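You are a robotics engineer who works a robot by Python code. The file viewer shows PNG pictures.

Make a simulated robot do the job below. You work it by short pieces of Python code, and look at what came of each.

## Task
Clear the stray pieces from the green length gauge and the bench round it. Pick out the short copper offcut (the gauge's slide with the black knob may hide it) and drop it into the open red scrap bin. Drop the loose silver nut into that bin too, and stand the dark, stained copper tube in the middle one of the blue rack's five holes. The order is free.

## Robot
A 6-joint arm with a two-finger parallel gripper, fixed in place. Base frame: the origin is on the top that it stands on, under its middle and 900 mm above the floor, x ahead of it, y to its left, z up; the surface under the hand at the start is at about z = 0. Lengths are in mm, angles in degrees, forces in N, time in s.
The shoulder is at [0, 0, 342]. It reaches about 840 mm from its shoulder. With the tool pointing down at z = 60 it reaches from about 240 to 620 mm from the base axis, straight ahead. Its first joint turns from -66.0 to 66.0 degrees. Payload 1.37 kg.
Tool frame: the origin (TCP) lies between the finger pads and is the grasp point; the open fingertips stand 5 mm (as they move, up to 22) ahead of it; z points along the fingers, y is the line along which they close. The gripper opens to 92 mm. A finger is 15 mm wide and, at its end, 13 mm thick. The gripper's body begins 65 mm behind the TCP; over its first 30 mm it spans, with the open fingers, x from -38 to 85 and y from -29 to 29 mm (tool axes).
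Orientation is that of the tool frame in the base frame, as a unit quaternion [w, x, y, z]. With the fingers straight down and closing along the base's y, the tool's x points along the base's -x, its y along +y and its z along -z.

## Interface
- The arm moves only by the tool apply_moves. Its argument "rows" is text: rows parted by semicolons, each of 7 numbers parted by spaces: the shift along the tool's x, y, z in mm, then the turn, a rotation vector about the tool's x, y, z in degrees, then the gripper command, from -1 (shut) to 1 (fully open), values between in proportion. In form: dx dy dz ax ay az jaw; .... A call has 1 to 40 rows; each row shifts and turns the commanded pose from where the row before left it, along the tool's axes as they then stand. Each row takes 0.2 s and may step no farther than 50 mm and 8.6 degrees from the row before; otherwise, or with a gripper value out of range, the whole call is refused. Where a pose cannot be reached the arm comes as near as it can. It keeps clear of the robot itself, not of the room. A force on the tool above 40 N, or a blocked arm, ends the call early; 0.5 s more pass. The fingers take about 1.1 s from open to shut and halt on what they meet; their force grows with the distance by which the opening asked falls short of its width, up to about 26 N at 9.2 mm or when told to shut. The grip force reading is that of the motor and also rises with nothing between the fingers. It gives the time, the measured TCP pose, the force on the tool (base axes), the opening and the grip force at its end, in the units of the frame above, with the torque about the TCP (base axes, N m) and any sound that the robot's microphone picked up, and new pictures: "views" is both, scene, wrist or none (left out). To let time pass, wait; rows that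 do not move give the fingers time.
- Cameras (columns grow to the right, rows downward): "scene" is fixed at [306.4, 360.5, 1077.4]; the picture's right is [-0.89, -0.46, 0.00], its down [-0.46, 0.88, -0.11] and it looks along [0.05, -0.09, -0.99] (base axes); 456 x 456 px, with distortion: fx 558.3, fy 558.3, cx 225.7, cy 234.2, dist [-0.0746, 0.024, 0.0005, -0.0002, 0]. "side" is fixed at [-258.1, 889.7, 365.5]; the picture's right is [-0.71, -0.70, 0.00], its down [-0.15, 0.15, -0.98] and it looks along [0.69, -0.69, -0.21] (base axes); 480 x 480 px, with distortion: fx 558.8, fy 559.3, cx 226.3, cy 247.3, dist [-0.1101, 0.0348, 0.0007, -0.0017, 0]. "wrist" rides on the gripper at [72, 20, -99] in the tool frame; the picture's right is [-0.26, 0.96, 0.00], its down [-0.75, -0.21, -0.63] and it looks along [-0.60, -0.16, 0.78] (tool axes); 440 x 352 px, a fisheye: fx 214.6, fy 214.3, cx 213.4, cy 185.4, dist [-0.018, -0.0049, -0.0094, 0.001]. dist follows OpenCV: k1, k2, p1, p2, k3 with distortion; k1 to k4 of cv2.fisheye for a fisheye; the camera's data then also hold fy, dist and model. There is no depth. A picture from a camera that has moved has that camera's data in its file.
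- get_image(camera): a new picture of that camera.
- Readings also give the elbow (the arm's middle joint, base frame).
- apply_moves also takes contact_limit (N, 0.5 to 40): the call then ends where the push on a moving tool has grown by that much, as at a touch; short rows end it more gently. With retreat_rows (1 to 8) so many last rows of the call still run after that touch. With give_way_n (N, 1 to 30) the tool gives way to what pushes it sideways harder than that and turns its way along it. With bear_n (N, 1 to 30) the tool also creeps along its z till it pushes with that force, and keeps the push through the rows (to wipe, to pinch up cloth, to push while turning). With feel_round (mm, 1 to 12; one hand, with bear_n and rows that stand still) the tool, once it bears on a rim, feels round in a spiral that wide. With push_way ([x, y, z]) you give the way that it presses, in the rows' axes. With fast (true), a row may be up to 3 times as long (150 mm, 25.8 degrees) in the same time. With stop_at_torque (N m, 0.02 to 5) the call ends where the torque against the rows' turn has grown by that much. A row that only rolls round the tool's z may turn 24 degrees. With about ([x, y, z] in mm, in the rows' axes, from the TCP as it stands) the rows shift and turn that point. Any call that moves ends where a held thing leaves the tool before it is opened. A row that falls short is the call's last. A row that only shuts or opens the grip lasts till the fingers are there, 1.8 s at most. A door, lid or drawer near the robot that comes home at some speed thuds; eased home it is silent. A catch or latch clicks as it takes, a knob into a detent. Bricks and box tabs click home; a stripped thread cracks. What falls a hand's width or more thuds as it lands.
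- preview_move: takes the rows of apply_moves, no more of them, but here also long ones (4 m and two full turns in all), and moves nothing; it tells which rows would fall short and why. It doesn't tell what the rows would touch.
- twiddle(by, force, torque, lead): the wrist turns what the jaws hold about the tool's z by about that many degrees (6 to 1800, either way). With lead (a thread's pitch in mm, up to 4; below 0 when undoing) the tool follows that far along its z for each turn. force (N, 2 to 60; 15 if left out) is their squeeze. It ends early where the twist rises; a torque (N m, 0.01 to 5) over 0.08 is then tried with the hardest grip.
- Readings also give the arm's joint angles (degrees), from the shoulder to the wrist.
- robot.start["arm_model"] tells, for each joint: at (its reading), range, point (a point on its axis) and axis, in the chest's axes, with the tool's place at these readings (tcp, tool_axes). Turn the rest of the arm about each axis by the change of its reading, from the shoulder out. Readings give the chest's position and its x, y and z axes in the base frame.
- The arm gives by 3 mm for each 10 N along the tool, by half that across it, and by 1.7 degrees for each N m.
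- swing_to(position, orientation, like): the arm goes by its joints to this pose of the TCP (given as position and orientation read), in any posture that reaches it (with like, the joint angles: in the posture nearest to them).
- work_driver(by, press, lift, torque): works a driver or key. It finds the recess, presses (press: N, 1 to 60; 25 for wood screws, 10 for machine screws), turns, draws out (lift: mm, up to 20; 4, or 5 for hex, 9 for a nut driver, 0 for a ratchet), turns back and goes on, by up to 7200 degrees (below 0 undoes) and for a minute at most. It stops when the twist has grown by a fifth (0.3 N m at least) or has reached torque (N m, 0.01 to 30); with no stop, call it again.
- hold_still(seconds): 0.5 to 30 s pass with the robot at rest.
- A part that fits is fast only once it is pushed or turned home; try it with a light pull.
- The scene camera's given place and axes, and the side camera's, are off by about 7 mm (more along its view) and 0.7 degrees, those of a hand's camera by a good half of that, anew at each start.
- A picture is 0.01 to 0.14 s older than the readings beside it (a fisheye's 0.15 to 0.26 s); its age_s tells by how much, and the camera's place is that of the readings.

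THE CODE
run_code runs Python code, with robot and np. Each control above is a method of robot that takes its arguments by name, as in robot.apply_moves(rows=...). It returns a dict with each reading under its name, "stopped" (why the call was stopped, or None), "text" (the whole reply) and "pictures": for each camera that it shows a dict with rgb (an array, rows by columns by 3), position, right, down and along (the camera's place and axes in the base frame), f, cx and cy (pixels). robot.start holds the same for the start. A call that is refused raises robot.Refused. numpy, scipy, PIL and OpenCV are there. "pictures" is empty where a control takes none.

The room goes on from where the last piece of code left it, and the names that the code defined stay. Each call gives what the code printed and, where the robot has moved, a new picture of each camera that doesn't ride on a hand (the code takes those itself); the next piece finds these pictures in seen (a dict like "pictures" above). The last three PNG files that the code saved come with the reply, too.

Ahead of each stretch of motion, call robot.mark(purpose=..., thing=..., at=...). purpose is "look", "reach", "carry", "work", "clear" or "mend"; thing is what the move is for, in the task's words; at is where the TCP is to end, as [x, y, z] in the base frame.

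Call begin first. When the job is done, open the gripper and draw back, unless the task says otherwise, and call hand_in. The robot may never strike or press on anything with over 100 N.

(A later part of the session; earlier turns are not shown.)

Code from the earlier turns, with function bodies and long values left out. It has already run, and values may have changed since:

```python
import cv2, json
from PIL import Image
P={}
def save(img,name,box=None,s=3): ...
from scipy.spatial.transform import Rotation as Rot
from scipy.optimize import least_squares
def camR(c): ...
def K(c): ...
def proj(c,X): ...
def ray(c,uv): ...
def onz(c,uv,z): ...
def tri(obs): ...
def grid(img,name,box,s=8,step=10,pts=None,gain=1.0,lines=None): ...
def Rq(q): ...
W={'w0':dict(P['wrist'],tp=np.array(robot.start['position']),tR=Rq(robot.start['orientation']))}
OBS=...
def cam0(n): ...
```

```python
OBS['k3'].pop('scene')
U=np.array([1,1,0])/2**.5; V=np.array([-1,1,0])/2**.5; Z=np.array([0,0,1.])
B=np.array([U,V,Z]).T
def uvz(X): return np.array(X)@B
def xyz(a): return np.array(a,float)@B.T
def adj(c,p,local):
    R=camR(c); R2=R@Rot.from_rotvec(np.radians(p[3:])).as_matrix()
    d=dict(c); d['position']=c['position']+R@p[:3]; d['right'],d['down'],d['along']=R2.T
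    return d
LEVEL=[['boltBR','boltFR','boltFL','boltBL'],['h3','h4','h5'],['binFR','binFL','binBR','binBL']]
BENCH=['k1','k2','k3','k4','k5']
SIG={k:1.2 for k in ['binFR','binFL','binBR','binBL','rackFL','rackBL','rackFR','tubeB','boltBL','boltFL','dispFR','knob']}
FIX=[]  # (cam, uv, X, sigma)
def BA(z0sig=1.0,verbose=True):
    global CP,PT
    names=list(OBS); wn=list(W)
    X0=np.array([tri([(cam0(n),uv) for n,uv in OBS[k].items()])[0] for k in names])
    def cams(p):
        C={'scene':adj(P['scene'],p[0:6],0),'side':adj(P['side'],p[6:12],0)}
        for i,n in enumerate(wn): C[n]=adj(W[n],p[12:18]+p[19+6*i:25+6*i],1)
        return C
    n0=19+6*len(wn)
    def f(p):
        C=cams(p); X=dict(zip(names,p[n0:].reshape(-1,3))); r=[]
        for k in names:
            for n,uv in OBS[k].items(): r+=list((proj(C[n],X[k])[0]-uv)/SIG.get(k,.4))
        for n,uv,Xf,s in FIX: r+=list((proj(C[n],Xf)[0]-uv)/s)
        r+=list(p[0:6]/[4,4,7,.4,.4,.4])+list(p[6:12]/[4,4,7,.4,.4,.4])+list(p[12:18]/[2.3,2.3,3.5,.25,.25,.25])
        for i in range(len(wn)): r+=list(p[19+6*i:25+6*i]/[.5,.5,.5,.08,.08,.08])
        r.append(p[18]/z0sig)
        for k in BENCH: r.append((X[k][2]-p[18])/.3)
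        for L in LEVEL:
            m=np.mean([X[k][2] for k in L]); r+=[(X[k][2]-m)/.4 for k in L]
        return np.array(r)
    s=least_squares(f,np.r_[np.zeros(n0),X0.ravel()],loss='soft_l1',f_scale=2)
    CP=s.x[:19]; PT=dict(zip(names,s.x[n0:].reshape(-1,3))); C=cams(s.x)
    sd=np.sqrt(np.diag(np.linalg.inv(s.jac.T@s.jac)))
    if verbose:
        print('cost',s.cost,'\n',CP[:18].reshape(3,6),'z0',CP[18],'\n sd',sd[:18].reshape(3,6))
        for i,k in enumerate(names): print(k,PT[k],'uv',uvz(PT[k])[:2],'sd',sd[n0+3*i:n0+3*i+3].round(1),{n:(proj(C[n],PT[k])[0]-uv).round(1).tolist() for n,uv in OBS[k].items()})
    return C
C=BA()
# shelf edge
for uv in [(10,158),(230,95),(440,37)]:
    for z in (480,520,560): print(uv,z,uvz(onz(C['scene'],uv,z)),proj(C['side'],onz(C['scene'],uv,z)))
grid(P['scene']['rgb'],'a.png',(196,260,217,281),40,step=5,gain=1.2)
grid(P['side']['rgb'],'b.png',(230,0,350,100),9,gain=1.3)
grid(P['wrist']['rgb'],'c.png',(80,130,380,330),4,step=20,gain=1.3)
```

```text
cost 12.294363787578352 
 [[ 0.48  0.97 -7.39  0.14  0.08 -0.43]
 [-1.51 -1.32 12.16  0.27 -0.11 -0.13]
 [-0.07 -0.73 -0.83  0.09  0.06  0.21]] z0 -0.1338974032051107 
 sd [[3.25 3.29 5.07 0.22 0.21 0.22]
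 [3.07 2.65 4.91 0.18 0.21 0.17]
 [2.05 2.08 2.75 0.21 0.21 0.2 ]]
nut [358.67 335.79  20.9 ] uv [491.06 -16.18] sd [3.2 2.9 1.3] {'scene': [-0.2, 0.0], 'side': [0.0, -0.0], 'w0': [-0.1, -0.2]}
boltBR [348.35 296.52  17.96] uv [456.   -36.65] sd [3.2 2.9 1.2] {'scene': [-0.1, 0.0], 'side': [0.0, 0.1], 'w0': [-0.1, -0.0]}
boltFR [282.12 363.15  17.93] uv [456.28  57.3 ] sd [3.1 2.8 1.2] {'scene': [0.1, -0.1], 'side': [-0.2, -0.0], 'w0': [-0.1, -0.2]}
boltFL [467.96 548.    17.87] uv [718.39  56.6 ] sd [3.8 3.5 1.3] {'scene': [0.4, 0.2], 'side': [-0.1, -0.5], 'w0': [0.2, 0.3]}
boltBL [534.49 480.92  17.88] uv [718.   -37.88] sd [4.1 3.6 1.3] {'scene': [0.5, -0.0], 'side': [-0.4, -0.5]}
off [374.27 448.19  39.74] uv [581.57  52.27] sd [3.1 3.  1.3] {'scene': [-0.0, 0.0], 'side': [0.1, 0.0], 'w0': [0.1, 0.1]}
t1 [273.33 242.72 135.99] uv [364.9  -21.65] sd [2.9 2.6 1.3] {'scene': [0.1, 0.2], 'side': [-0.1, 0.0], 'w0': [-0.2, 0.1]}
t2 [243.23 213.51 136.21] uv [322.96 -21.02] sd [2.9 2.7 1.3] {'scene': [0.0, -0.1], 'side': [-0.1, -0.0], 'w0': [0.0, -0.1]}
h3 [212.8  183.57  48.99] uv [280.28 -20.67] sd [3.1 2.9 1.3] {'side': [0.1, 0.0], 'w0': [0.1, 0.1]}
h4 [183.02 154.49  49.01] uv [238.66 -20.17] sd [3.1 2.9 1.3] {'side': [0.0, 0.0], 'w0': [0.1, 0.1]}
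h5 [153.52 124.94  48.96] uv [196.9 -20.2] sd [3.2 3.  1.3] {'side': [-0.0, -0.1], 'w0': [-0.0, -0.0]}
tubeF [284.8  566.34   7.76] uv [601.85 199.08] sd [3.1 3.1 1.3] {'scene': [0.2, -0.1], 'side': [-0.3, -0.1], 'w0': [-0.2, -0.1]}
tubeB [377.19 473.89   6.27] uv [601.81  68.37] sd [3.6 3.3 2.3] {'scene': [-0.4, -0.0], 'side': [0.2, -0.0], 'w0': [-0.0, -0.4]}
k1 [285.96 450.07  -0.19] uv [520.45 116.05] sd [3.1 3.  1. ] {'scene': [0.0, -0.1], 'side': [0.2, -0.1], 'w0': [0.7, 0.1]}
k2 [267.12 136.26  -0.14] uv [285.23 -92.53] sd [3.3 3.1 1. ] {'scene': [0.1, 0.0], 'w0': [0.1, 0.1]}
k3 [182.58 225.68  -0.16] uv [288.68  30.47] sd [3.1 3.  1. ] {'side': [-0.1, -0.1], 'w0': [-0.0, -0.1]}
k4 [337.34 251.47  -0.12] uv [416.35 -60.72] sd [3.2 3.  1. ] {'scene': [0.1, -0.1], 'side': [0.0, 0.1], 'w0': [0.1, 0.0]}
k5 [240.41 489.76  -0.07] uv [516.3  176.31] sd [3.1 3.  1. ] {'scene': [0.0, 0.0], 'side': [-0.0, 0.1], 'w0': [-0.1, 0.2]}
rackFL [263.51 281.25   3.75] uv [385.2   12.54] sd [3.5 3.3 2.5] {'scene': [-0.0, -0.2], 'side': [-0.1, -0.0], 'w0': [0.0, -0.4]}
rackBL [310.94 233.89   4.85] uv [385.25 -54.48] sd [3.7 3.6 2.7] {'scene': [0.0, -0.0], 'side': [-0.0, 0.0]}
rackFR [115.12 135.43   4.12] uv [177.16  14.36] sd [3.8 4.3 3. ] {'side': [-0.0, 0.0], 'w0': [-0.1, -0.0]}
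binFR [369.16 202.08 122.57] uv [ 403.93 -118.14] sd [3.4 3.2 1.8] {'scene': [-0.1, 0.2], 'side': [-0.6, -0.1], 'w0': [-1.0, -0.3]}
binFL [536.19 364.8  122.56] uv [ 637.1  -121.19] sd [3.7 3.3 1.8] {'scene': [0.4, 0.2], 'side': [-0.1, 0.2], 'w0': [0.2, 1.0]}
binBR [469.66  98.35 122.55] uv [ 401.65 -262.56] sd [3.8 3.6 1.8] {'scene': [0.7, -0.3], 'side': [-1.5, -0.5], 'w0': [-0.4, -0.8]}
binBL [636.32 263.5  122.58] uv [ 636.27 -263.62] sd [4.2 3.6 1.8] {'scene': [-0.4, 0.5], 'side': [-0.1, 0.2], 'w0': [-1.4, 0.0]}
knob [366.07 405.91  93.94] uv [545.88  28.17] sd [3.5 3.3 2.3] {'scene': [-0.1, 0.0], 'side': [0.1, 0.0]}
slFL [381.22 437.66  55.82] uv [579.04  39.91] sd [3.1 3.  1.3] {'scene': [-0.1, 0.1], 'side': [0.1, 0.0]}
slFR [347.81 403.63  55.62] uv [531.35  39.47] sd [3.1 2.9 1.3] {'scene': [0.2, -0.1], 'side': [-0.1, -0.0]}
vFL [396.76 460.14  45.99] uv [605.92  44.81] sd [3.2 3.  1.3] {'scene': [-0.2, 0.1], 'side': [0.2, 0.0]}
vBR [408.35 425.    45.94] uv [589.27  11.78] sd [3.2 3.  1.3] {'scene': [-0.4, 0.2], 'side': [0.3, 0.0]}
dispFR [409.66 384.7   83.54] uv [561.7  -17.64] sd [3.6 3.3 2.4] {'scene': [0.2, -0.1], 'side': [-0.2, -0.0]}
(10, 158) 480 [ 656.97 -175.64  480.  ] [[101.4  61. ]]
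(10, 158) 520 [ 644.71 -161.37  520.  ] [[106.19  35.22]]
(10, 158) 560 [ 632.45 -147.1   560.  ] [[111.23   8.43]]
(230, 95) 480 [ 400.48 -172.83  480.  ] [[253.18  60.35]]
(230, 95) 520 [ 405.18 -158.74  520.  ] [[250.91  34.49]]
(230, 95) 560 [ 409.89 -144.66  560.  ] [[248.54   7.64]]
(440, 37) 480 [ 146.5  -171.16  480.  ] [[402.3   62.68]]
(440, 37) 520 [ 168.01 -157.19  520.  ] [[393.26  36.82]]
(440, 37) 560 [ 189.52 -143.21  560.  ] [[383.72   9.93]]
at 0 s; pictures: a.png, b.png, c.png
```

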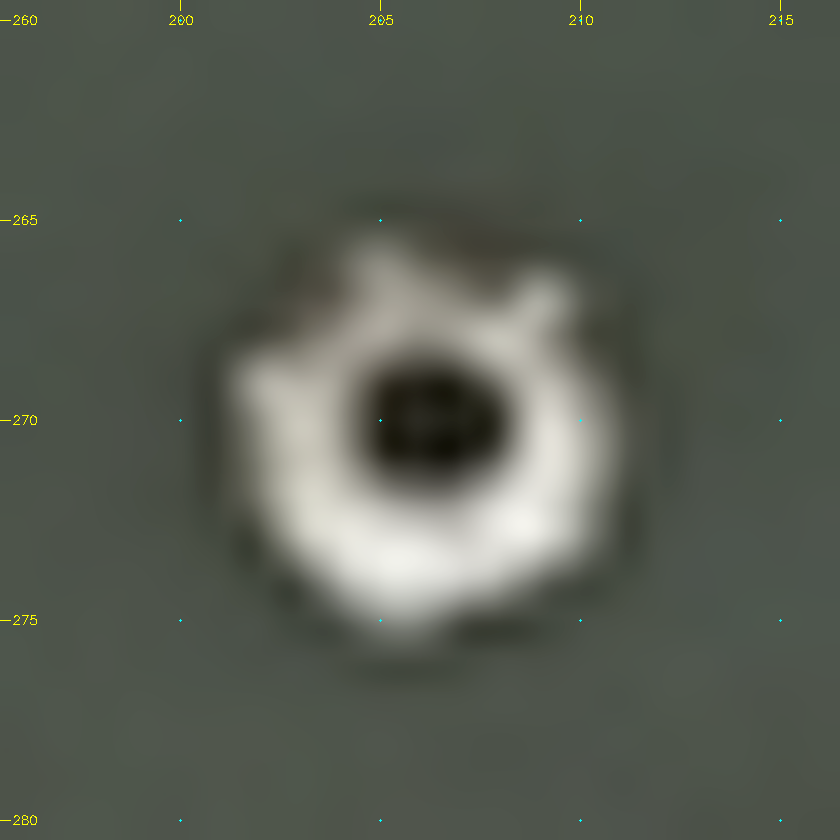

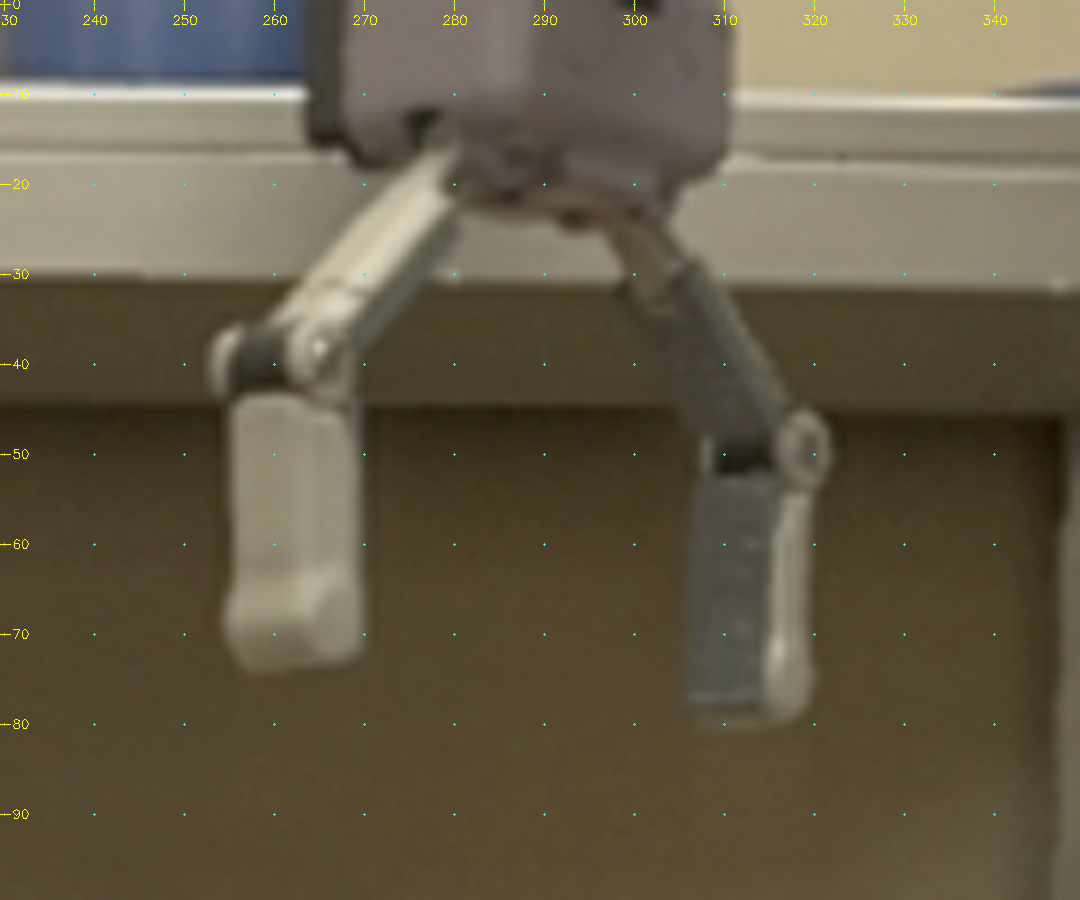

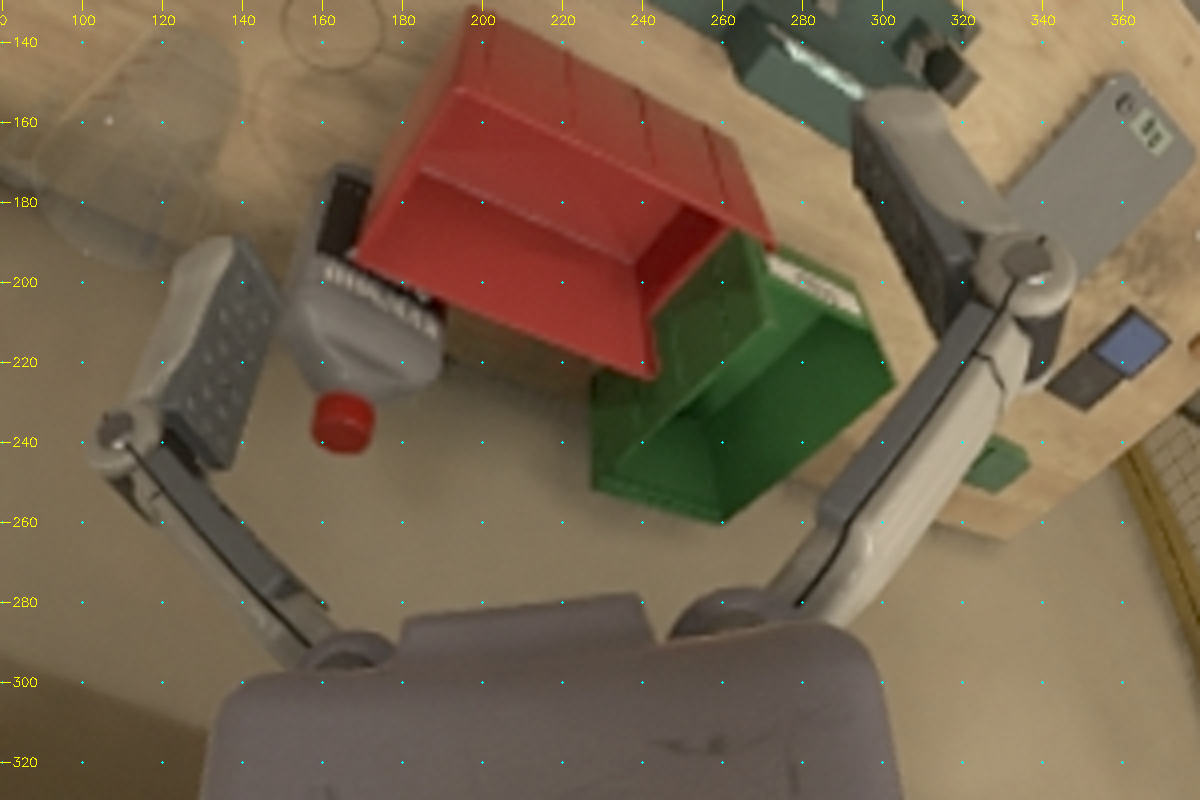

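```python
from scipy.interpolate import PchipInterpolator
AM=robot.start['arm_model']; CH=np.array(robot.start['chest position'])
def fk(q):
    R=np.eye(3);t=np.zeros(3);pts=[]
    for i in range(7):
        a=np.array(AM['axis'][i]);p=np.array(AM['point'][i]); pts.append(R@p+t+CH)
        if np.linalg.norm(a)<.5: continue
        Ri=Rot.from_rotvec(a/np.linalg.norm(a)*np.radians(q[i]-AM['at'][i])).as_matrix()
        t=t+R@(p-Ri@p);R=R@Ri
    return R@np.array(AM['tcp'])+t+CH,R@np.array(AM['tool_axes']).T,np.array(pts)
def ik(p,R,q0):
    idx=[0,1,3,4,5,6]
    def full(x):
        q=np.zeros(7);q[idx]=x;return q
    def f(x):
        a,b,_=fk(full(x));return np.r_[a-p,200*Rot.from_matrix(R.T@b).as_rotvec()]
    s=least_squares(f,np.array(q0)[idx]);return full(s.x),np.sqrt(2*s.cost)
def tool(yaw=0,tilt=0):
    # yaw 0: closing along u, camera at bench front; tilt>0: fingers point to tool +x side, camera on the upper side
    R0=np.array([V,np.cross(-Z,V),-Z]).T
    return Rot.from_rotvec(Z*np.radians(yaw)).as_matrix()@R0@Rot.from_rotvec([0,np.radians(tilt),0]).as_matrix()
def jaw(w): return float(np.clip(w/46-1,-1,1))
S={'p':np.array(robot.start['position'],float),'R':Rq(robot.start['orientation']),'j':1.0,'q':robot.start['joint angles']}
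def plan(wps,vmax=42,wmax=7.5,blend=30,acc=14,minrows=2):
    # wps: list of (p,R,jaw); polyline with rounded corners and eased speed
    pts=[(S['p'],S['R'],S['j'])]+[(np.array(p,float),R,j) for p,R,j in wps]
    D=[];k=vmax/wmax
    for (p0,R0,j0),(p1,R1,j1) in zip(pts,pts[1:]):
        rv=Rot.from_matrix(R0.T@R1).as_rotvec(); L=max(np.linalg.norm(p1-p0),k*np.degrees(np.linalg.norm(rv)),1)
        for s in np.linspace(0,1,int(np.ceil(L)),endpoint=False):
            D.append(np.r_[p0+s*(p1-p0),(Rot.from_matrix(R0)*Rot.from_rotvec(rv*s)).as_quat(),j0+s*(j1-j0)])
    D.append(np.r_[pts[-1][0],Rot.from_matrix(pts[-1][1]).as_quat(),pts[-1][2]]);D=np.array(D)
    for i in range(1,len(D)):
        if D[i,3:7]@D[i-1,3:7]<0: D[i,3:7]*=-1
    n=len(D);E=np.array([D[i-min(blend,i,n-1-i):i+min(blend,i,n-1-i)+1].mean(0) for i in range(n)])
    r=Rot.from_quat(E[:,3:7]); ds=np.maximum(np.linalg.norm(np.diff(E[:,:3],axis=0),axis=1),k*np.degrees((r[:-1].inv()*r[1:]).magnitude()))
    s=np.r_[0,np.cumsum(ds+1e-9)];N=minrows
    while True:
        v=np.minimum(vmax,acc*(np.minimum(np.arange(N),np.arange(N)[::-1])+.6))
        if v.sum()>=s[-1]:break
        N+=1
    si=np.cumsum(v)/v.sum()*s[-1]
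    F=np.array([np.interp(si,s,E[:,c]) for c in range(8)]).T
    return [(f[:3],Rot.from_quat(f[3:7]).as_matrix(),float(np.clip(f[7],-1,1))) for f in F]
def rows(path):
    p,R=S['p'],S['R'];out=[]
    for p1,R1,j in path:
        d=R.T@(p1-p);a=np.degrees(Rot.from_matrix(R.T@R1).as_rotvec())
        out.append(' '.join('%.3f'%x for x in [*d,*a,j]));p,R=p1,R1
    return '; '.join(out)
def show(r):
    print({k:r.get(k) for k in ['stopped','time_s','position','force','wrist_torque','grip_width','grasp_force','joint angles','elbow']})
    print(' uvz',uvz(r['position']),'cmd',uvz(S['p']),'rot err',np.degrees(Rot.from_matrix(S['R'].T@Rq(r['orientation'])).as_rotvec()),'fk',uvz(fk(r['joint angles'])[0]))
    for l in r['text'].split('\n'):
        if not l.startswith(('time_s','position','orientation','force:','wrist_torque','grip_width','grasp_force','joint angles','elbow','chest')): print('  >',l)
def run(path,**kw):
    r=robot.apply_moves(rows=rows(path),**kw)
    S['p'],S['R'],S['j']=path[-1]; S['q']=r['joint angles']; show(r)
    if r['stopped']: S['p'],S['R']=np.array(r['position'],float),Rq(r['orientation'])
    return r
IM={}
def snap(n):
    import time; 
    for c in ['scene','side','wrist']:
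        r=robot.get_image(camera=c); IM[n,c]=r['pictures'][c]
    IM[n,'r']=r
    return IM[n,'wrist']
for a in [(575,-160,165),(575,-160,75),(520,-190,165)]:
    q,e=ik(xyz(a),tool(),S['q']);print(a,q,e,uvz(fk(q)[2][3]))
tgt=np.r_[PT['nut'][:2],85]
path=plan([(tgt+[0,0,70],tool(),jaw(42)),(tgt,tool(),jaw(42))])
print(len(path),robot.preview_move(rows=rows(path))['text'])
robot.mark(purpose='reach',thing='loose silver nut',at=[float(tgt[0]),float(tgt[1]),37])
r=run(path)
w=snap('w1'); print({k:v for k,v in w.items() if k!='rgb'}, IM['w1','r']['text'])
grid(w['rgb'],'a.png',(0,0,440,352),3,step=20,gain=1.2)
```

```text
(575, -160, 165) [-29.49  64.07   0.    55.23   0.    60.7   74.49] 6.887578079170881e-11 [323.99 -90.35 470.19]
(575, -160, 75) [-29.49  73.55   0.    53.24   0.    53.22  74.49] 1.7372249733500122e-13 [340.09 -94.81 413.17]
(520, -190, 165) [-24.97  56.45   0.    72.81   0.    50.75  69.97] 3.39250610056086e-13 [ 297.01 -108.69  513.55]
12 every row is in reach
{'stopped': None, 'time_s': 2.9, 'position': [358.5, 335.1, 82.7], 'force': [-0.4, 0.3, 1.3], 'wrist_torque': [-0.01, -0.03, -0.01], 'grip_width': 41.6, 'grasp_force': 0.0, 'joint angles': [-43.2, 58.3, 0.0, 91.2, -0.4, 30.4, 88.4], 'elbow': [233.1, 221.5, 505.3]}
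 uvz [490.45 -16.55  82.7 ] cmd [491.06 -16.18  85.  ] rot err [-0.19 -0.17 -0.23] fk [490.84 -16.72  82.2 ]
  > joints allow a turn about the tool's z of: [80.0, -260.0]
{'position': array([322.2, 400. , 182.6]), 'right': array([0.87, 0.5 , 0.  ]), 'down': array([ 0.39, -0.68,  0.63]), 'along': array([ 0.32, -0.54, -0.78]), 'f': 214.6, 'cx': 213.4, 'cy': 185.4, 'fy': 214.3, 'dist': array([-0.02, -0.  , -0.01,  0.  ]), 'model': 'fisheye', 'age_s': 0.214} taken
at 3 s; pictures: scene, side, a.png
```

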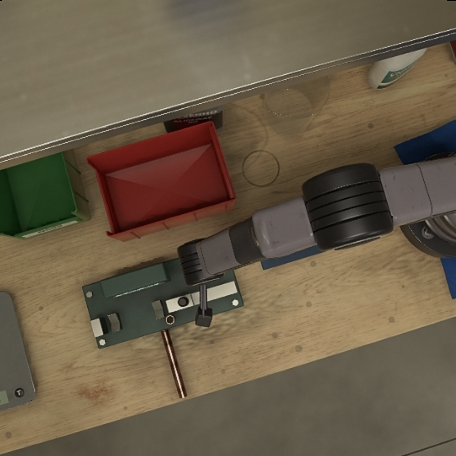

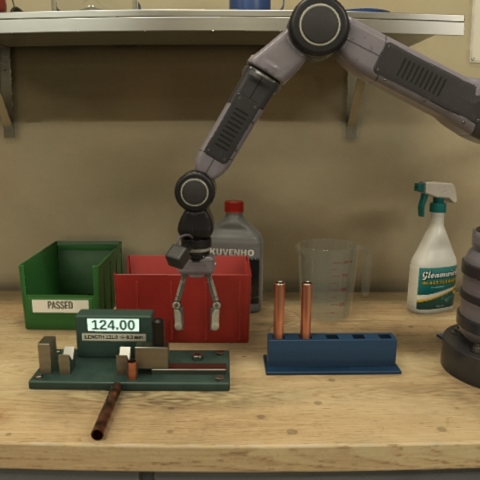

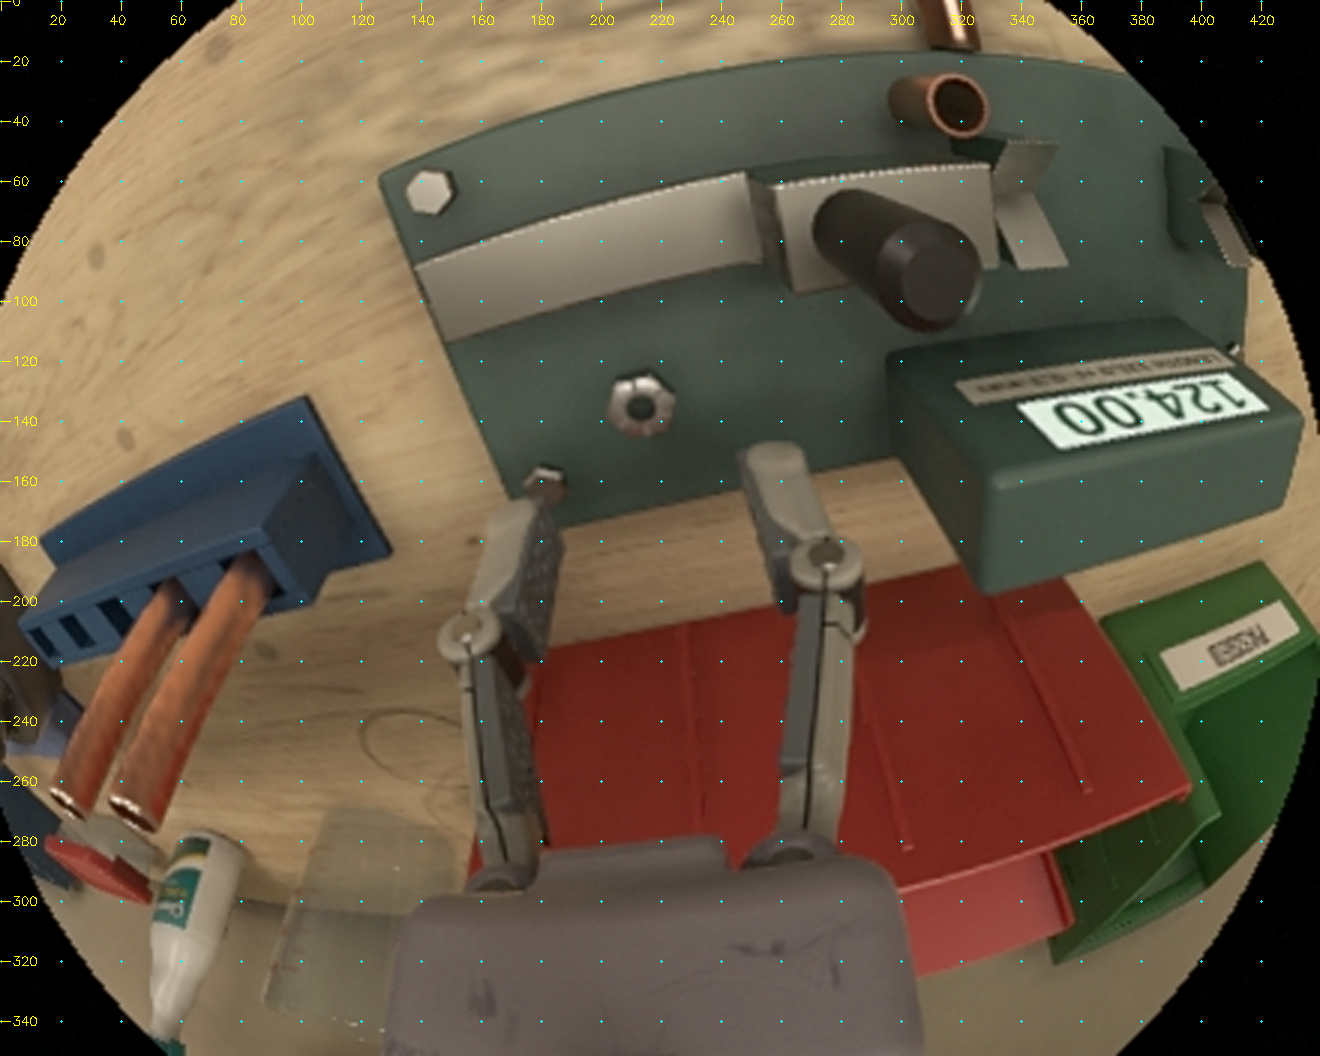

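```python
grid(w['rgb'],'a.png',(150,110,300,230),8,gain=1.3)
grid(w['rgb'],'b.png',(250,0,370,115),9,gain=1.3)
grid(IM['w1','side']['rgb'],'c.png',(150,230,250,370),8,gain=1.4)
print(IM['w1','r'].keys())
```

```text
dict_keys(['stopped', 'text', 'taken', 'pictures'])
at 3 s; pictures: a.png, b.png, c.png
```

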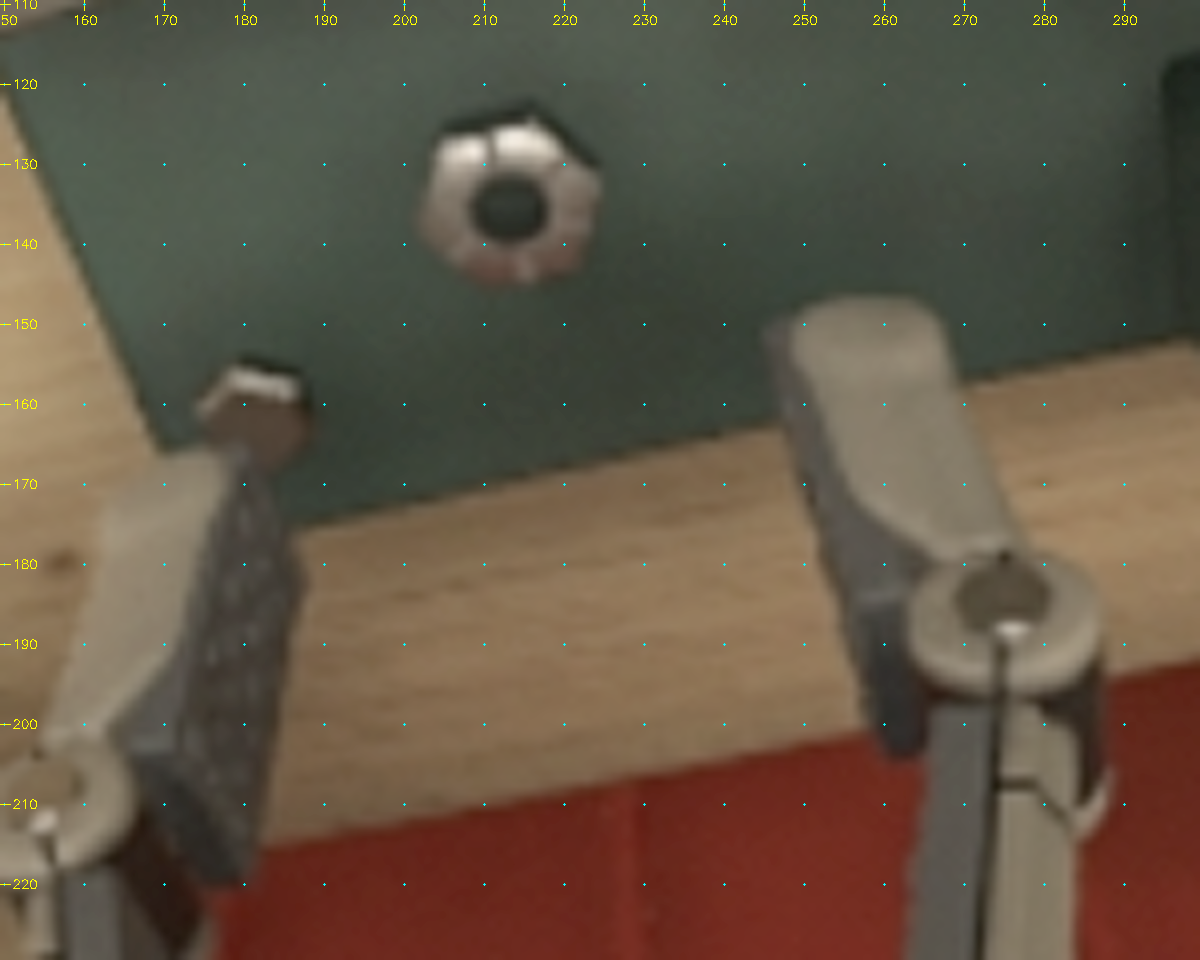

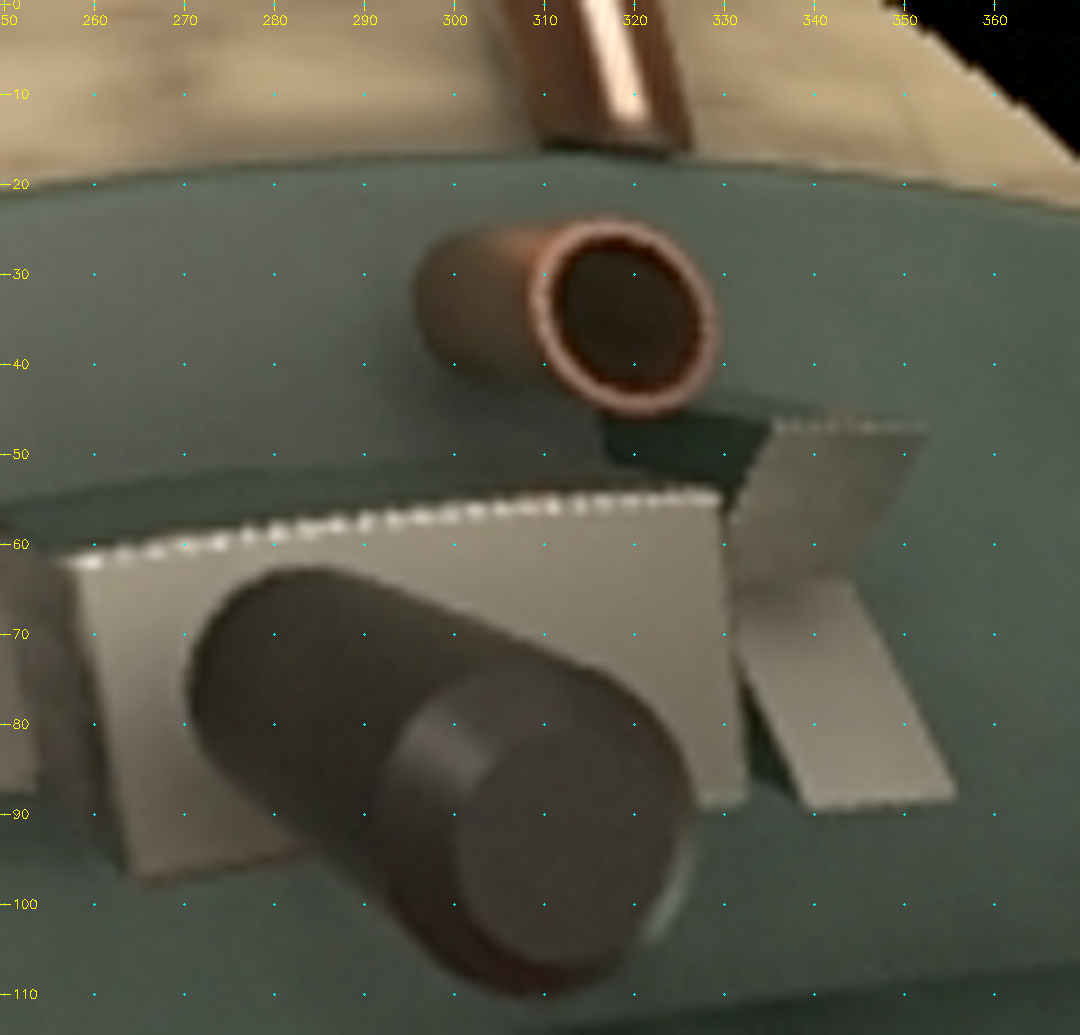

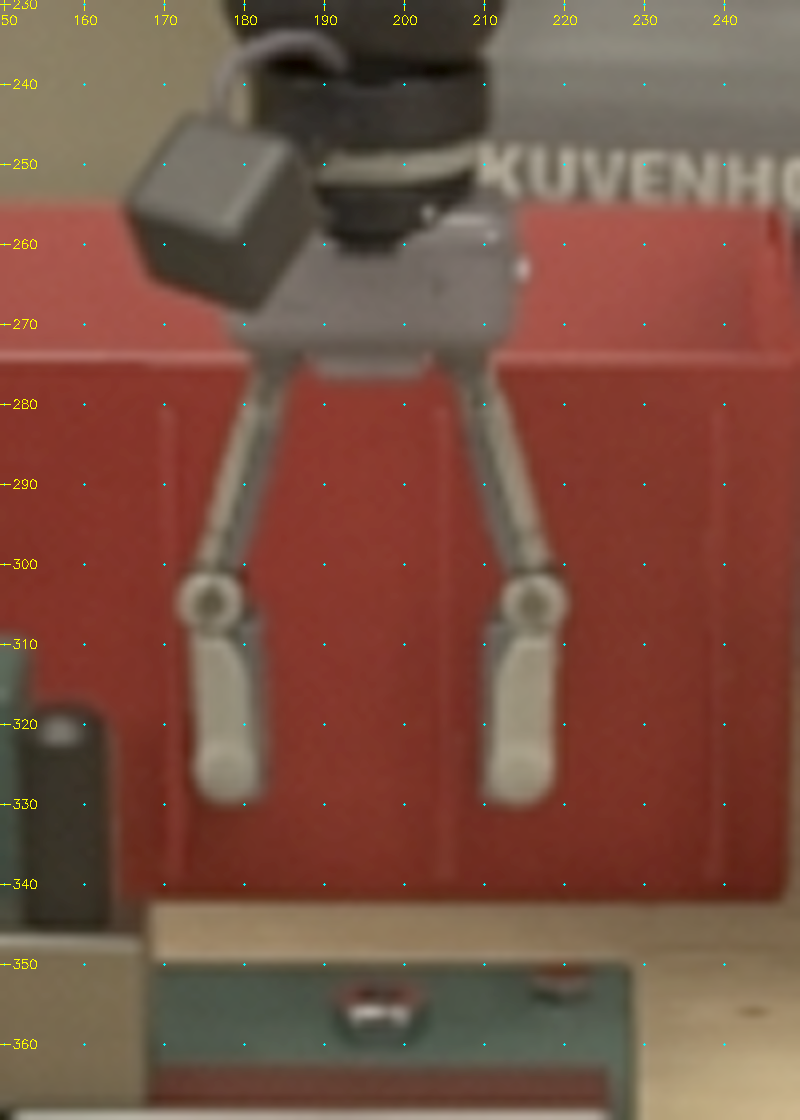

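```python
W['w1']=dict(w,tp=np.array(r['position']),tR=Rq(r['orientation']))
for n in W: print(n,W[n]['tR'].T@(W[n]['position']-W[n]['tp']), (W[n]['tR'].T@camR(W[n])).round(4).tolist())
add={'nut':(213.2,135.6),'boltBR':(181.9,162.2),'boltFR':(142.8,63.8),'off':(318.8,34.6),'knob':(312.3,93.6),'slFL':(329.8,53.8),'slFR':(257.5,61.3),'vFL':(353,46.7),'vBR':(339.3,89.6),'k4':(157.2,179.5),'k2':(88,216.5),'k3':(41.5,146),'k1':(217,-100),'t1':(44.5,271),'t2':(22,267.3),'rackFL':(101.5,131.5),'rackBL':(130,183.5),'binFL':(396,264.5)}
add.pop('k1')
for k,uv in add.items(): print(k,proj(adj(W['w1'],CP[12:18],1),PT[k])[0]-uv); OBS[k]['w1']=uv
TOOLOBS={'w0':{1:{'w0':(336.4,194.3),'side':(265.4,38.5)},-1:{'w0':(107.8,236),'side':(318.8,49.3)}},
         'w1':{1:{'w1':(274.8,184),'side':(175.9,304.8)},-1:{'w1':(154.5,207.5),'side':(216.2,305)}}}
def BA(z0sig=1.0,verbose=True,only=None):
    global CP,PT,TP
    names=list(OBS); wn=list(W); tn=list(TOOLOBS)
    X0=np.array([tri([(cam0(n),uv) for n,uv in OBS[k].items()])[0] for k in names])
    n1=19+6*len(wn); n0=n1+1+2*len(tn)
    Rc=Rot.from_matrix([W[n]['tR'].T@camR(W[n]) for n in wn]).mean().as_matrix(); oc=np.array([72,20,-99.])
    def cams(p):
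        C={'scene':adj(P['scene'],p[0:6],0),'side':adj(P['side'],p[6:12],0)}
        for i,n in enumerate(wn):
            e=p[19+6*i:25+6*i]; R=Rot.from_matrix([W[n]['tR'],camR(W[n])@Rc.T]).mean().as_matrix()
            t=(W[n]['tp']+W[n]['position']-R@oc)/2+e[:3]; R=R@Rot.from_rotvec(np.radians(e[3:])).as_matrix()
            c=dict(W[n]); c['position']=t+R@oc; c['right'],c['down'],c['along']=(R@Rc).T; c['tp'],c['tR']=t,R
            C[n]=adj(c,p[12:18],1)
        return C
    def f(p):
        C=cams(p); X=p[n0:].reshape(-1,3); Xd=dict(zip(names,X)); r=[]
        for n in C:
            ks=[i for i,k in enumerate(names) if n in OBS[k]]
            if ks: r+=list(((proj(C[n],X[ks])-np.array([OBS[names[i]][n] for i in ks]))/np.array([[SIG.get(names[i],.4)*(1 if n in('scene','side','w0') else 1.6)] for i in ks])).ravel())
        for i,t in enumerate(tn):
            for sg,o in TOOLOBS[t].items():
                Xp=C[t]['tp']+C[t]['tR']@[p[n1],sg*p[n1+1+2*i],p[n1+2+2*i]]
                for n,uv in o.items(): r+=list((proj(C[n],Xp)[0]-uv)/(.4 if n=='side' else .7))
        r.append((p[n1]-10)/1.5)
        r+=list(p[0:6]/[4,4,7,.4,.4,.4])+list(p[6:12]/[4,4,7,.4,.4,.4])+list(p[12:18]/[2.3,2.3,3.5,.25,.25,.25])
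        for i in range(len(wn)): r+=list(p[19+6*i:25+6*i]/[.6,.6,.6,.12,.12,.12])
        r.append(p[18]/z0sig)
        for k in BENCH: r.append((Xd[k][2]-p[18])/.3)
        for L in LEVEL:
            m=np.mean([Xd[k][2] for k in L]); r+=[(Xd[k][2]-m)/.4 for k in L]
        return np.array(r)
    x0=np.r_[np.zeros(n1),10,[35,-25]*len(tn),X0.ravel()]
    s=least_squares(f,x0,loss='soft_l1',f_scale=2)
    CP=s.x[:19]; PT=dict(zip(names,s.x[n0:].reshape(-1,3))); C=cams(s.x); TP=s.x[n1:n0]
    sd=np.sqrt(np.diag(np.linalg.inv(s.jac.T@s.jac)))
    if verbose:
        print('cost',s.cost,'\n',CP[:18].reshape(3,6),'z0',CP[18],'\n sd',sd[:18].reshape(3,6),'pins',TP,'\n',s.x[19:n1].reshape(-1,6))
        for i,k in enumerate(names):
            if only is None or k in only: print(k,PT[k],'uv',uvz(PT[k])[:2],'sd',sd[n0+3*i:n0+3*i+3].round(1),{n:(proj(C[n],PT[k])[0]-uv).round(1).tolist() for n,uv in OBS[k].items()})
    return C
C=BA()
def ortho(c,img,name,u0,u1,v0,v1,z,s=10,gain=1.3,step=10,polys=()):
    us=u1-(np.arange(int((u1-u0)*s))+.5)/s; vs=v0+(np.arange(int((v1-v0)*s))+.5)/s
    UU,VV=np.meshgrid(us,vs); m=proj(c,xyz(np.c_[UU.ravel(),VV.ravel(),np.full(UU.size,z)])).reshape(*UU.shape,2).astype(np.float32)
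    im=cv2.remap(img,m[...,0],m[...,1],cv2.INTER_CUBIC); im=(255*(im/255.)**(1/gain)).astype(np.uint8)
    for u in range(int(np.ceil(u0/step)*step),int(u1),step):
        X=int((u1-u)*s); cv2.putText(im,str(u),(X-12,14),0,.42,(255,255,0),1)
        for v in range(int(np.ceil(v0/step)*step),int(v1),step):
            Y=int((v-v0)*s); cv2.circle(im,(X,Y),1,(0,255,255),-1); cv2.putText(im,str(v),(2,Y+4),0,.42,(255,255,0),1)
    for L in polys: cv2.polylines(im,[np.array([((u1-a)*s,(b-v0)*s) for a,b in L]).round().astype(np.int32)],True,(0,255,0),1,cv2.LINE_AA)
    Image.fromarray(im).save(name)
ortho(C['w1'],w['rgb'],'a.png',470,512,-38,4,PT['nut'][2]-1,s=20,step=5)
ortho(C['w1'],w['rgb'],'b.png',540,630,0,90,PT['off'][2],s=10)
print('tool',uvz(C['w1']['tp']))
for uv in [(178,330),(214,330),(197,360.3)]:
    d=ray(C['side'],uv);o=C['side']['position']; t=(-16+7.5-o@V)/(d@V); print(uv,uvz(o+t*d))
```

```text
w0 [ 71.6  19.8 -97.3] [[-0.2619, -0.7529, -0.6038], [0.9651, -0.2048, -0.1632], [-0.0007, -0.6254, 0.7803]]
w1 [  71.18   20.84 -100.04] [[-0.2631, -0.7529, -0.6033], [0.9647, -0.2049, -0.165], [0.0007, -0.6254, 0.7802]]
nut [-1.36 -2.1 ]
boltBR [-1.14 -0.86]
boltFR [-0.74 -0.52]
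off [-2.93 -0.99]
knob [-6.35 -3.76]
slFL [-3.28 -1.35]
slFR [-3.43 -0.37]
vFL [-2.86 -2.32]
vBR [-3.37 -1.39]
k4 [-0.49 -0.47]
k2 [ 0.37 -0.47]
k3 [ 0.14 -0.85]
t1 [-0.66 -2.25]
t2 [-0.03 -1.56]
rackFL [-0.51  0.17]
rackBL [-0.64  0.03]
binFL [-2.02 -4.52]
cost 19.671415480399713 
 [[ 0.56  0.47 -8.63  0.11  0.12 -0.5 ]
 [ 0.14 -0.24 10.61  0.37 -0.16 -0.15]
 [-1.89 -1.66 -0.5   0.05  0.15  0.02]] z0 0.027263851249377725 
 sd [[3.1  3.05 3.38 0.18 0.17 0.17]
 [2.41 2.44 2.63 0.16 0.16 0.11]
 [0.52 1.1  1.39 0.13 0.15 0.13]] pins [  8.18  55.98 -37.04  30.64 -21.54] 
 [[ 0.01  0.24  0.04 -0.16  0.01  0.05]
 [-0.03 -0.21 -0.09  0.01 -0.02 -0.02]]
nut [357.86 335.15  21.37] uv [490.03 -16.06] sd [1.2 1.1 1.3] {'scene': [-0.2, -0.2], 'side': [0.1, -0.2], 'w0': [-0.2, -0.1], 'w1': [0.1, -0.5]}
boltBR [347.43 296.25  18.26] uv [455.15 -36.18] sd [1.2 1.1 1.2] {'scene': [-0.1, 0.1], 'side': [-0.0, 0.2], 'w0': [-0.0, -0.0], 'w1': [-0.1, 0.2]}
boltFR [281.07 362.57  18.23] uv [455.12  57.63] sd [1.2 1.  1.1] {'scene': [0.1, -0.2], 'side': [-0.1, -0.1], 'w0': [-0.1, -0.2], 'w1': [0.2, -0.2]}
boltFL [466.82 548.    18.17] uv [717.58  57.4 ] sd [2.2 1.8 1.2] {'scene': [0.4, 0.2], 'side': [-0.0, -0.5], 'w0': [0.3, 0.4]}
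boltBL [533.57 480.89  18.19] uv [717.33 -37.25] sd [2.5 2.  1.2] {'scene': [0.4, -0.1], 'side': [-0.4, -0.4]}
off [373.14 447.99  39.97] uv [580.63  52.93] sd [1.2 1.1 1.2] {'scene': [0.0, 0.1], 'side': [0.1, 0.1], 'w0': [0.1, 0.1], 'w1': [0.1, 0.1]}
t1 [272.64 242.03 136.24] uv [363.93 -21.64] sd [1.1 1.  1.1] {'scene': [0.0, 0.1], 'side': [-0.1, 0.1], 'w0': [-0.1, 0.2], 'w1': [-0.2, 0.0]}
t2 [242.39 212.85 136.52] uv [321.9  -20.89] sd [1.2 1.  1.1] {'scene': [0.1, -0.1], 'side': [-0.1, 0.1], 'w0': [0.1, -0.1], 'w1': [-0.0, 0.1]}
h3 [212.07 182.77  49.3 ] uv [279.19 -20.72] sd [1.4 1.3 1.2] {'side': [0.1, 0.0], 'w0': [0.1, 0.1]}
h4 [182.31 153.62  49.31] uv [237.54 -20.29] sd [1.4 1.4 1.2] {'side': [0.0, 0.0], 'w0': [-0.0, 0.0]}
h5 [152.83 124.    49.26] uv [195.74 -20.39] sd [1.4 1.4 1.2] {'side': [-0.1, -0.1], 'w0': [-0.1, -0.1]}
tubeF [283.52 566.17   7.76] uv [600.83 199.86] sd [1.5 1.3 1.2] {'scene': [0.3, -0.1], 'side': [-0.2, -0.0], 'w0': [-0.1, -0.1]}
tubeB [376.11 473.7    6.49] uv [600.9   69.01] sd [2.2 1.8 2.3] {'scene': [-0.4, -0.0], 'side': [0.2, -0.0], 'w0': [0.0, -0.3]}
k1 [284.82 449.78  -0.03] uv [519.44 116.64] sd [1.3 1.2 1. ] {'scene': [0.0, -0.1], 'side': [0.2, -0.1], 'w0': [0.8, 0.1]}
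k2 [266.18 135.67   0.03] uv [284.15 -92.28] sd [1.3 1.3 1. ] {'scene': [0.2, 0.1], 'w0': [0.1, 0.0], 'w1': [0.3, 0.1]}
k3 [181.89 224.63   0.01] uv [287.45  30.22] sd [1.3 1.3 1. ] {'side': [-0.0, -0.1], 'w0': [-0.1, -0.1], 'w1': [0.1, -0.2]}
k4 [336.37 251.15   0.07] uv [415.44 -60.26] sd [1.2 1.1 1. ] {'scene': [0.1, -0.0], 'side': [0.0, 0.3], 'w0': [0.1, -0.0], 'w1': [0.1, 0.3]}
k5 [239.16 489.46   0.06] uv [515.21 176.99] sd [1.3 1.2 1. ] {'scene': [0.0, 0.0], 'side': [0.0, 0.1], 'w0': [0.0, 0.2]}
rackFL [262.52 280.96   3.89] uv [384.3   13.04] sd [1.7 1.7 2.2] {'scene': [-0.1, -0.1], 'side': [-0.2, 0.1], 'w0': [0.1, -0.5], 'w1': [-0.2, 0.5]}
rackBL [309.98 233.73   4.98] uv [384.46 -53.91] sd [1.8 2.2 2.4] {'scene': [-0.0, 0.2], 'side': [-0.1, 0.3], 'w1': [-0.2, 0.6]}
rackFR [114.42 134.36   4.27] uv [175.92  14.1 ] sd [2.4 3.4 2.9] {'side': [-0.1, 0.0], 'w0': [-0.1, -0.1]}
binFR [368.18 201.88 123.79] uv [ 403.09 -117.59] sd [1.9 1.9 1.7] {'scene': [0.0, 0.4], 'side': [-0.6, -0.4], 'w0': [-0.9, -0.2]}
binFL [535.43 364.56 123.84] uv [ 636.39 -120.83] sd [2.2 1.6 1.7] {'scene': [0.4, 0.0], 'side': [-0.0, -0.2], 'w0': [0.2, 1.3], 'w1': [-1.0, -1.8]}
binBR [468.82  98.31 123.79] uv [ 401.02 -261.99] sd [2.3 2.2 1.7] {'scene': [0.7, -0.2], 'side': [-1.5, -0.6], 'w0': [-0.4, -0.6]}
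binBL [635.25 263.65 123.82] uv [ 635.62 -262.77] sd [2.4 2.1 1.7] {'scene': [-0.4, 0.6], 'side': [-0.0, 0.1], 'w0': [-1.3, 0.3]}
knob [365.84 405.69  94.58] uv [545.56  28.18] sd [1.6 1.2 2.1] {'scene': [-0.4, -0.1], 'side': [-0.3, -0.3], 'w1': [-0.5, -0.2]}
slFL [380.13 437.52  56.11] uv [578.17  40.58] sd [1.2 1.1 1.2] {'scene': [-0.1, 0.1], 'side': [0.1, 0.0], 'w1': [0.0, 0.1]}
slFR [346.71 403.68  56.03] uv [530.61  40.28] sd [1.2 1.  1.2] {'scene': [0.1, 0.1], 'side': [-0.3, -0.0], 'w1': [-0.2, 0.2]}
vFL [396.05 459.69  46.04] uv [605.1  45. ] sd [1.3 1.1 1.2] {'scene': [-0.3, -0.1], 'side': [0.3, 0.0], 'w1': [0.1, -0.2]}
vBR [407.34 425.09  46.49] uv [588.62  12.56] sd [1.3 1.1 1.2] {'scene': [-0.5, 0.3], 'side': [0.2, -0.1], 'w1': [-0.3, 0.1]}
dispFR [408.77 384.47  83.93] uv [560.91 -17.18] sd [2.3 2.  2.4] {'scene': [0.2, -0.1], 'side': [-0.2, -0.0]}
tool [490.67 -17.06  83.13]
(178, 330) [518.51  -8.5   64.5 ]
(214, 330) [463.36  -8.5   64.64]
(197, 360.3) [489.9   -8.5   14.77]
at 3 s; pictures: a.png, b.png
```

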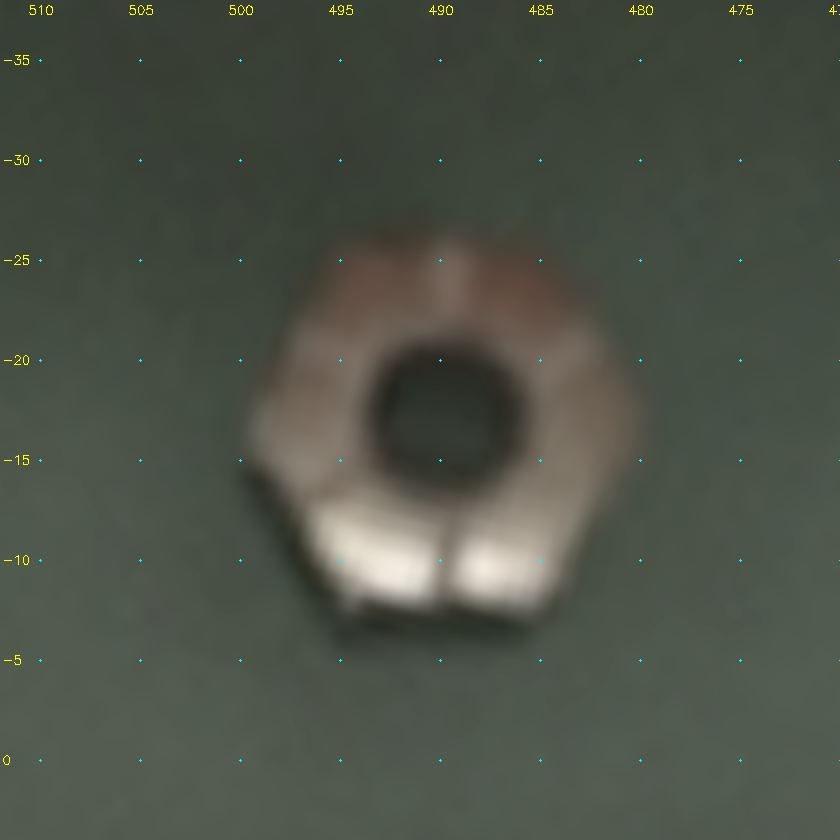

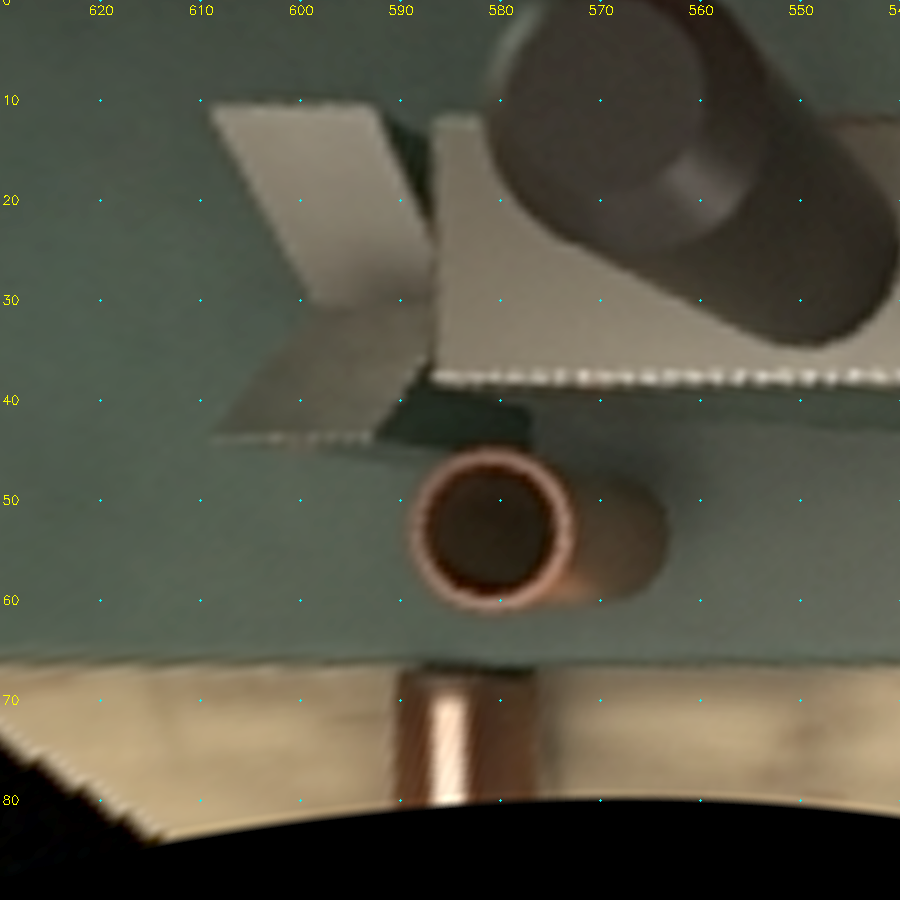

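```python
S['p']=xyz([490.8,-16.7,83.0])
tgt=xyz([489.9,-16.4,36.5])
robot.mark(purpose='reach',thing='loose silver nut',at=tgt.round(1).tolist())
path=plan([(tgt+[0,0,12],tool(-28),jaw(31)),(tgt,tool(-28),jaw(31))],blend=10)
print(len(path))
r=run(path)
w=snap('w2'); W2=dict(w,tp=np.array(r['position']),tR=Rq(r['orientation']))
grid(w['rgb'],'a.png',(150,110,300,230),8,gain=1.3)
grid(IM['w2','side']['rgb'],'c.png',(130,270,250,390),8,gain=1.4)
```

```text
7
{'stopped': None, 'time_s': 4.7, 'position': [357.2, 336.5, 37.9], 'force': [-0.1, -0.1, -0.1], 'wrist_torque': [-0.01, 0.01, -0.01], 'grip_width': 32.3, 'grasp_force': 0.0, 'joint angles': [-43.3, 64.4, 0.0, 88.8, -0.5, 26.8, 116.8], 'elbow': [245.1, 231.5, 468.3]}
 uvz [490.52 -14.64  37.9 ] cmd [489.9 -16.4  36.5] rot err [-0.07 -0.09  0.01] fk [490.93 -15.94  36.73]
  > joints allow a turn about the tool's z of: [50.0, -290.0]
at 5 s; pictures: scene, side, a.png, c.png
```

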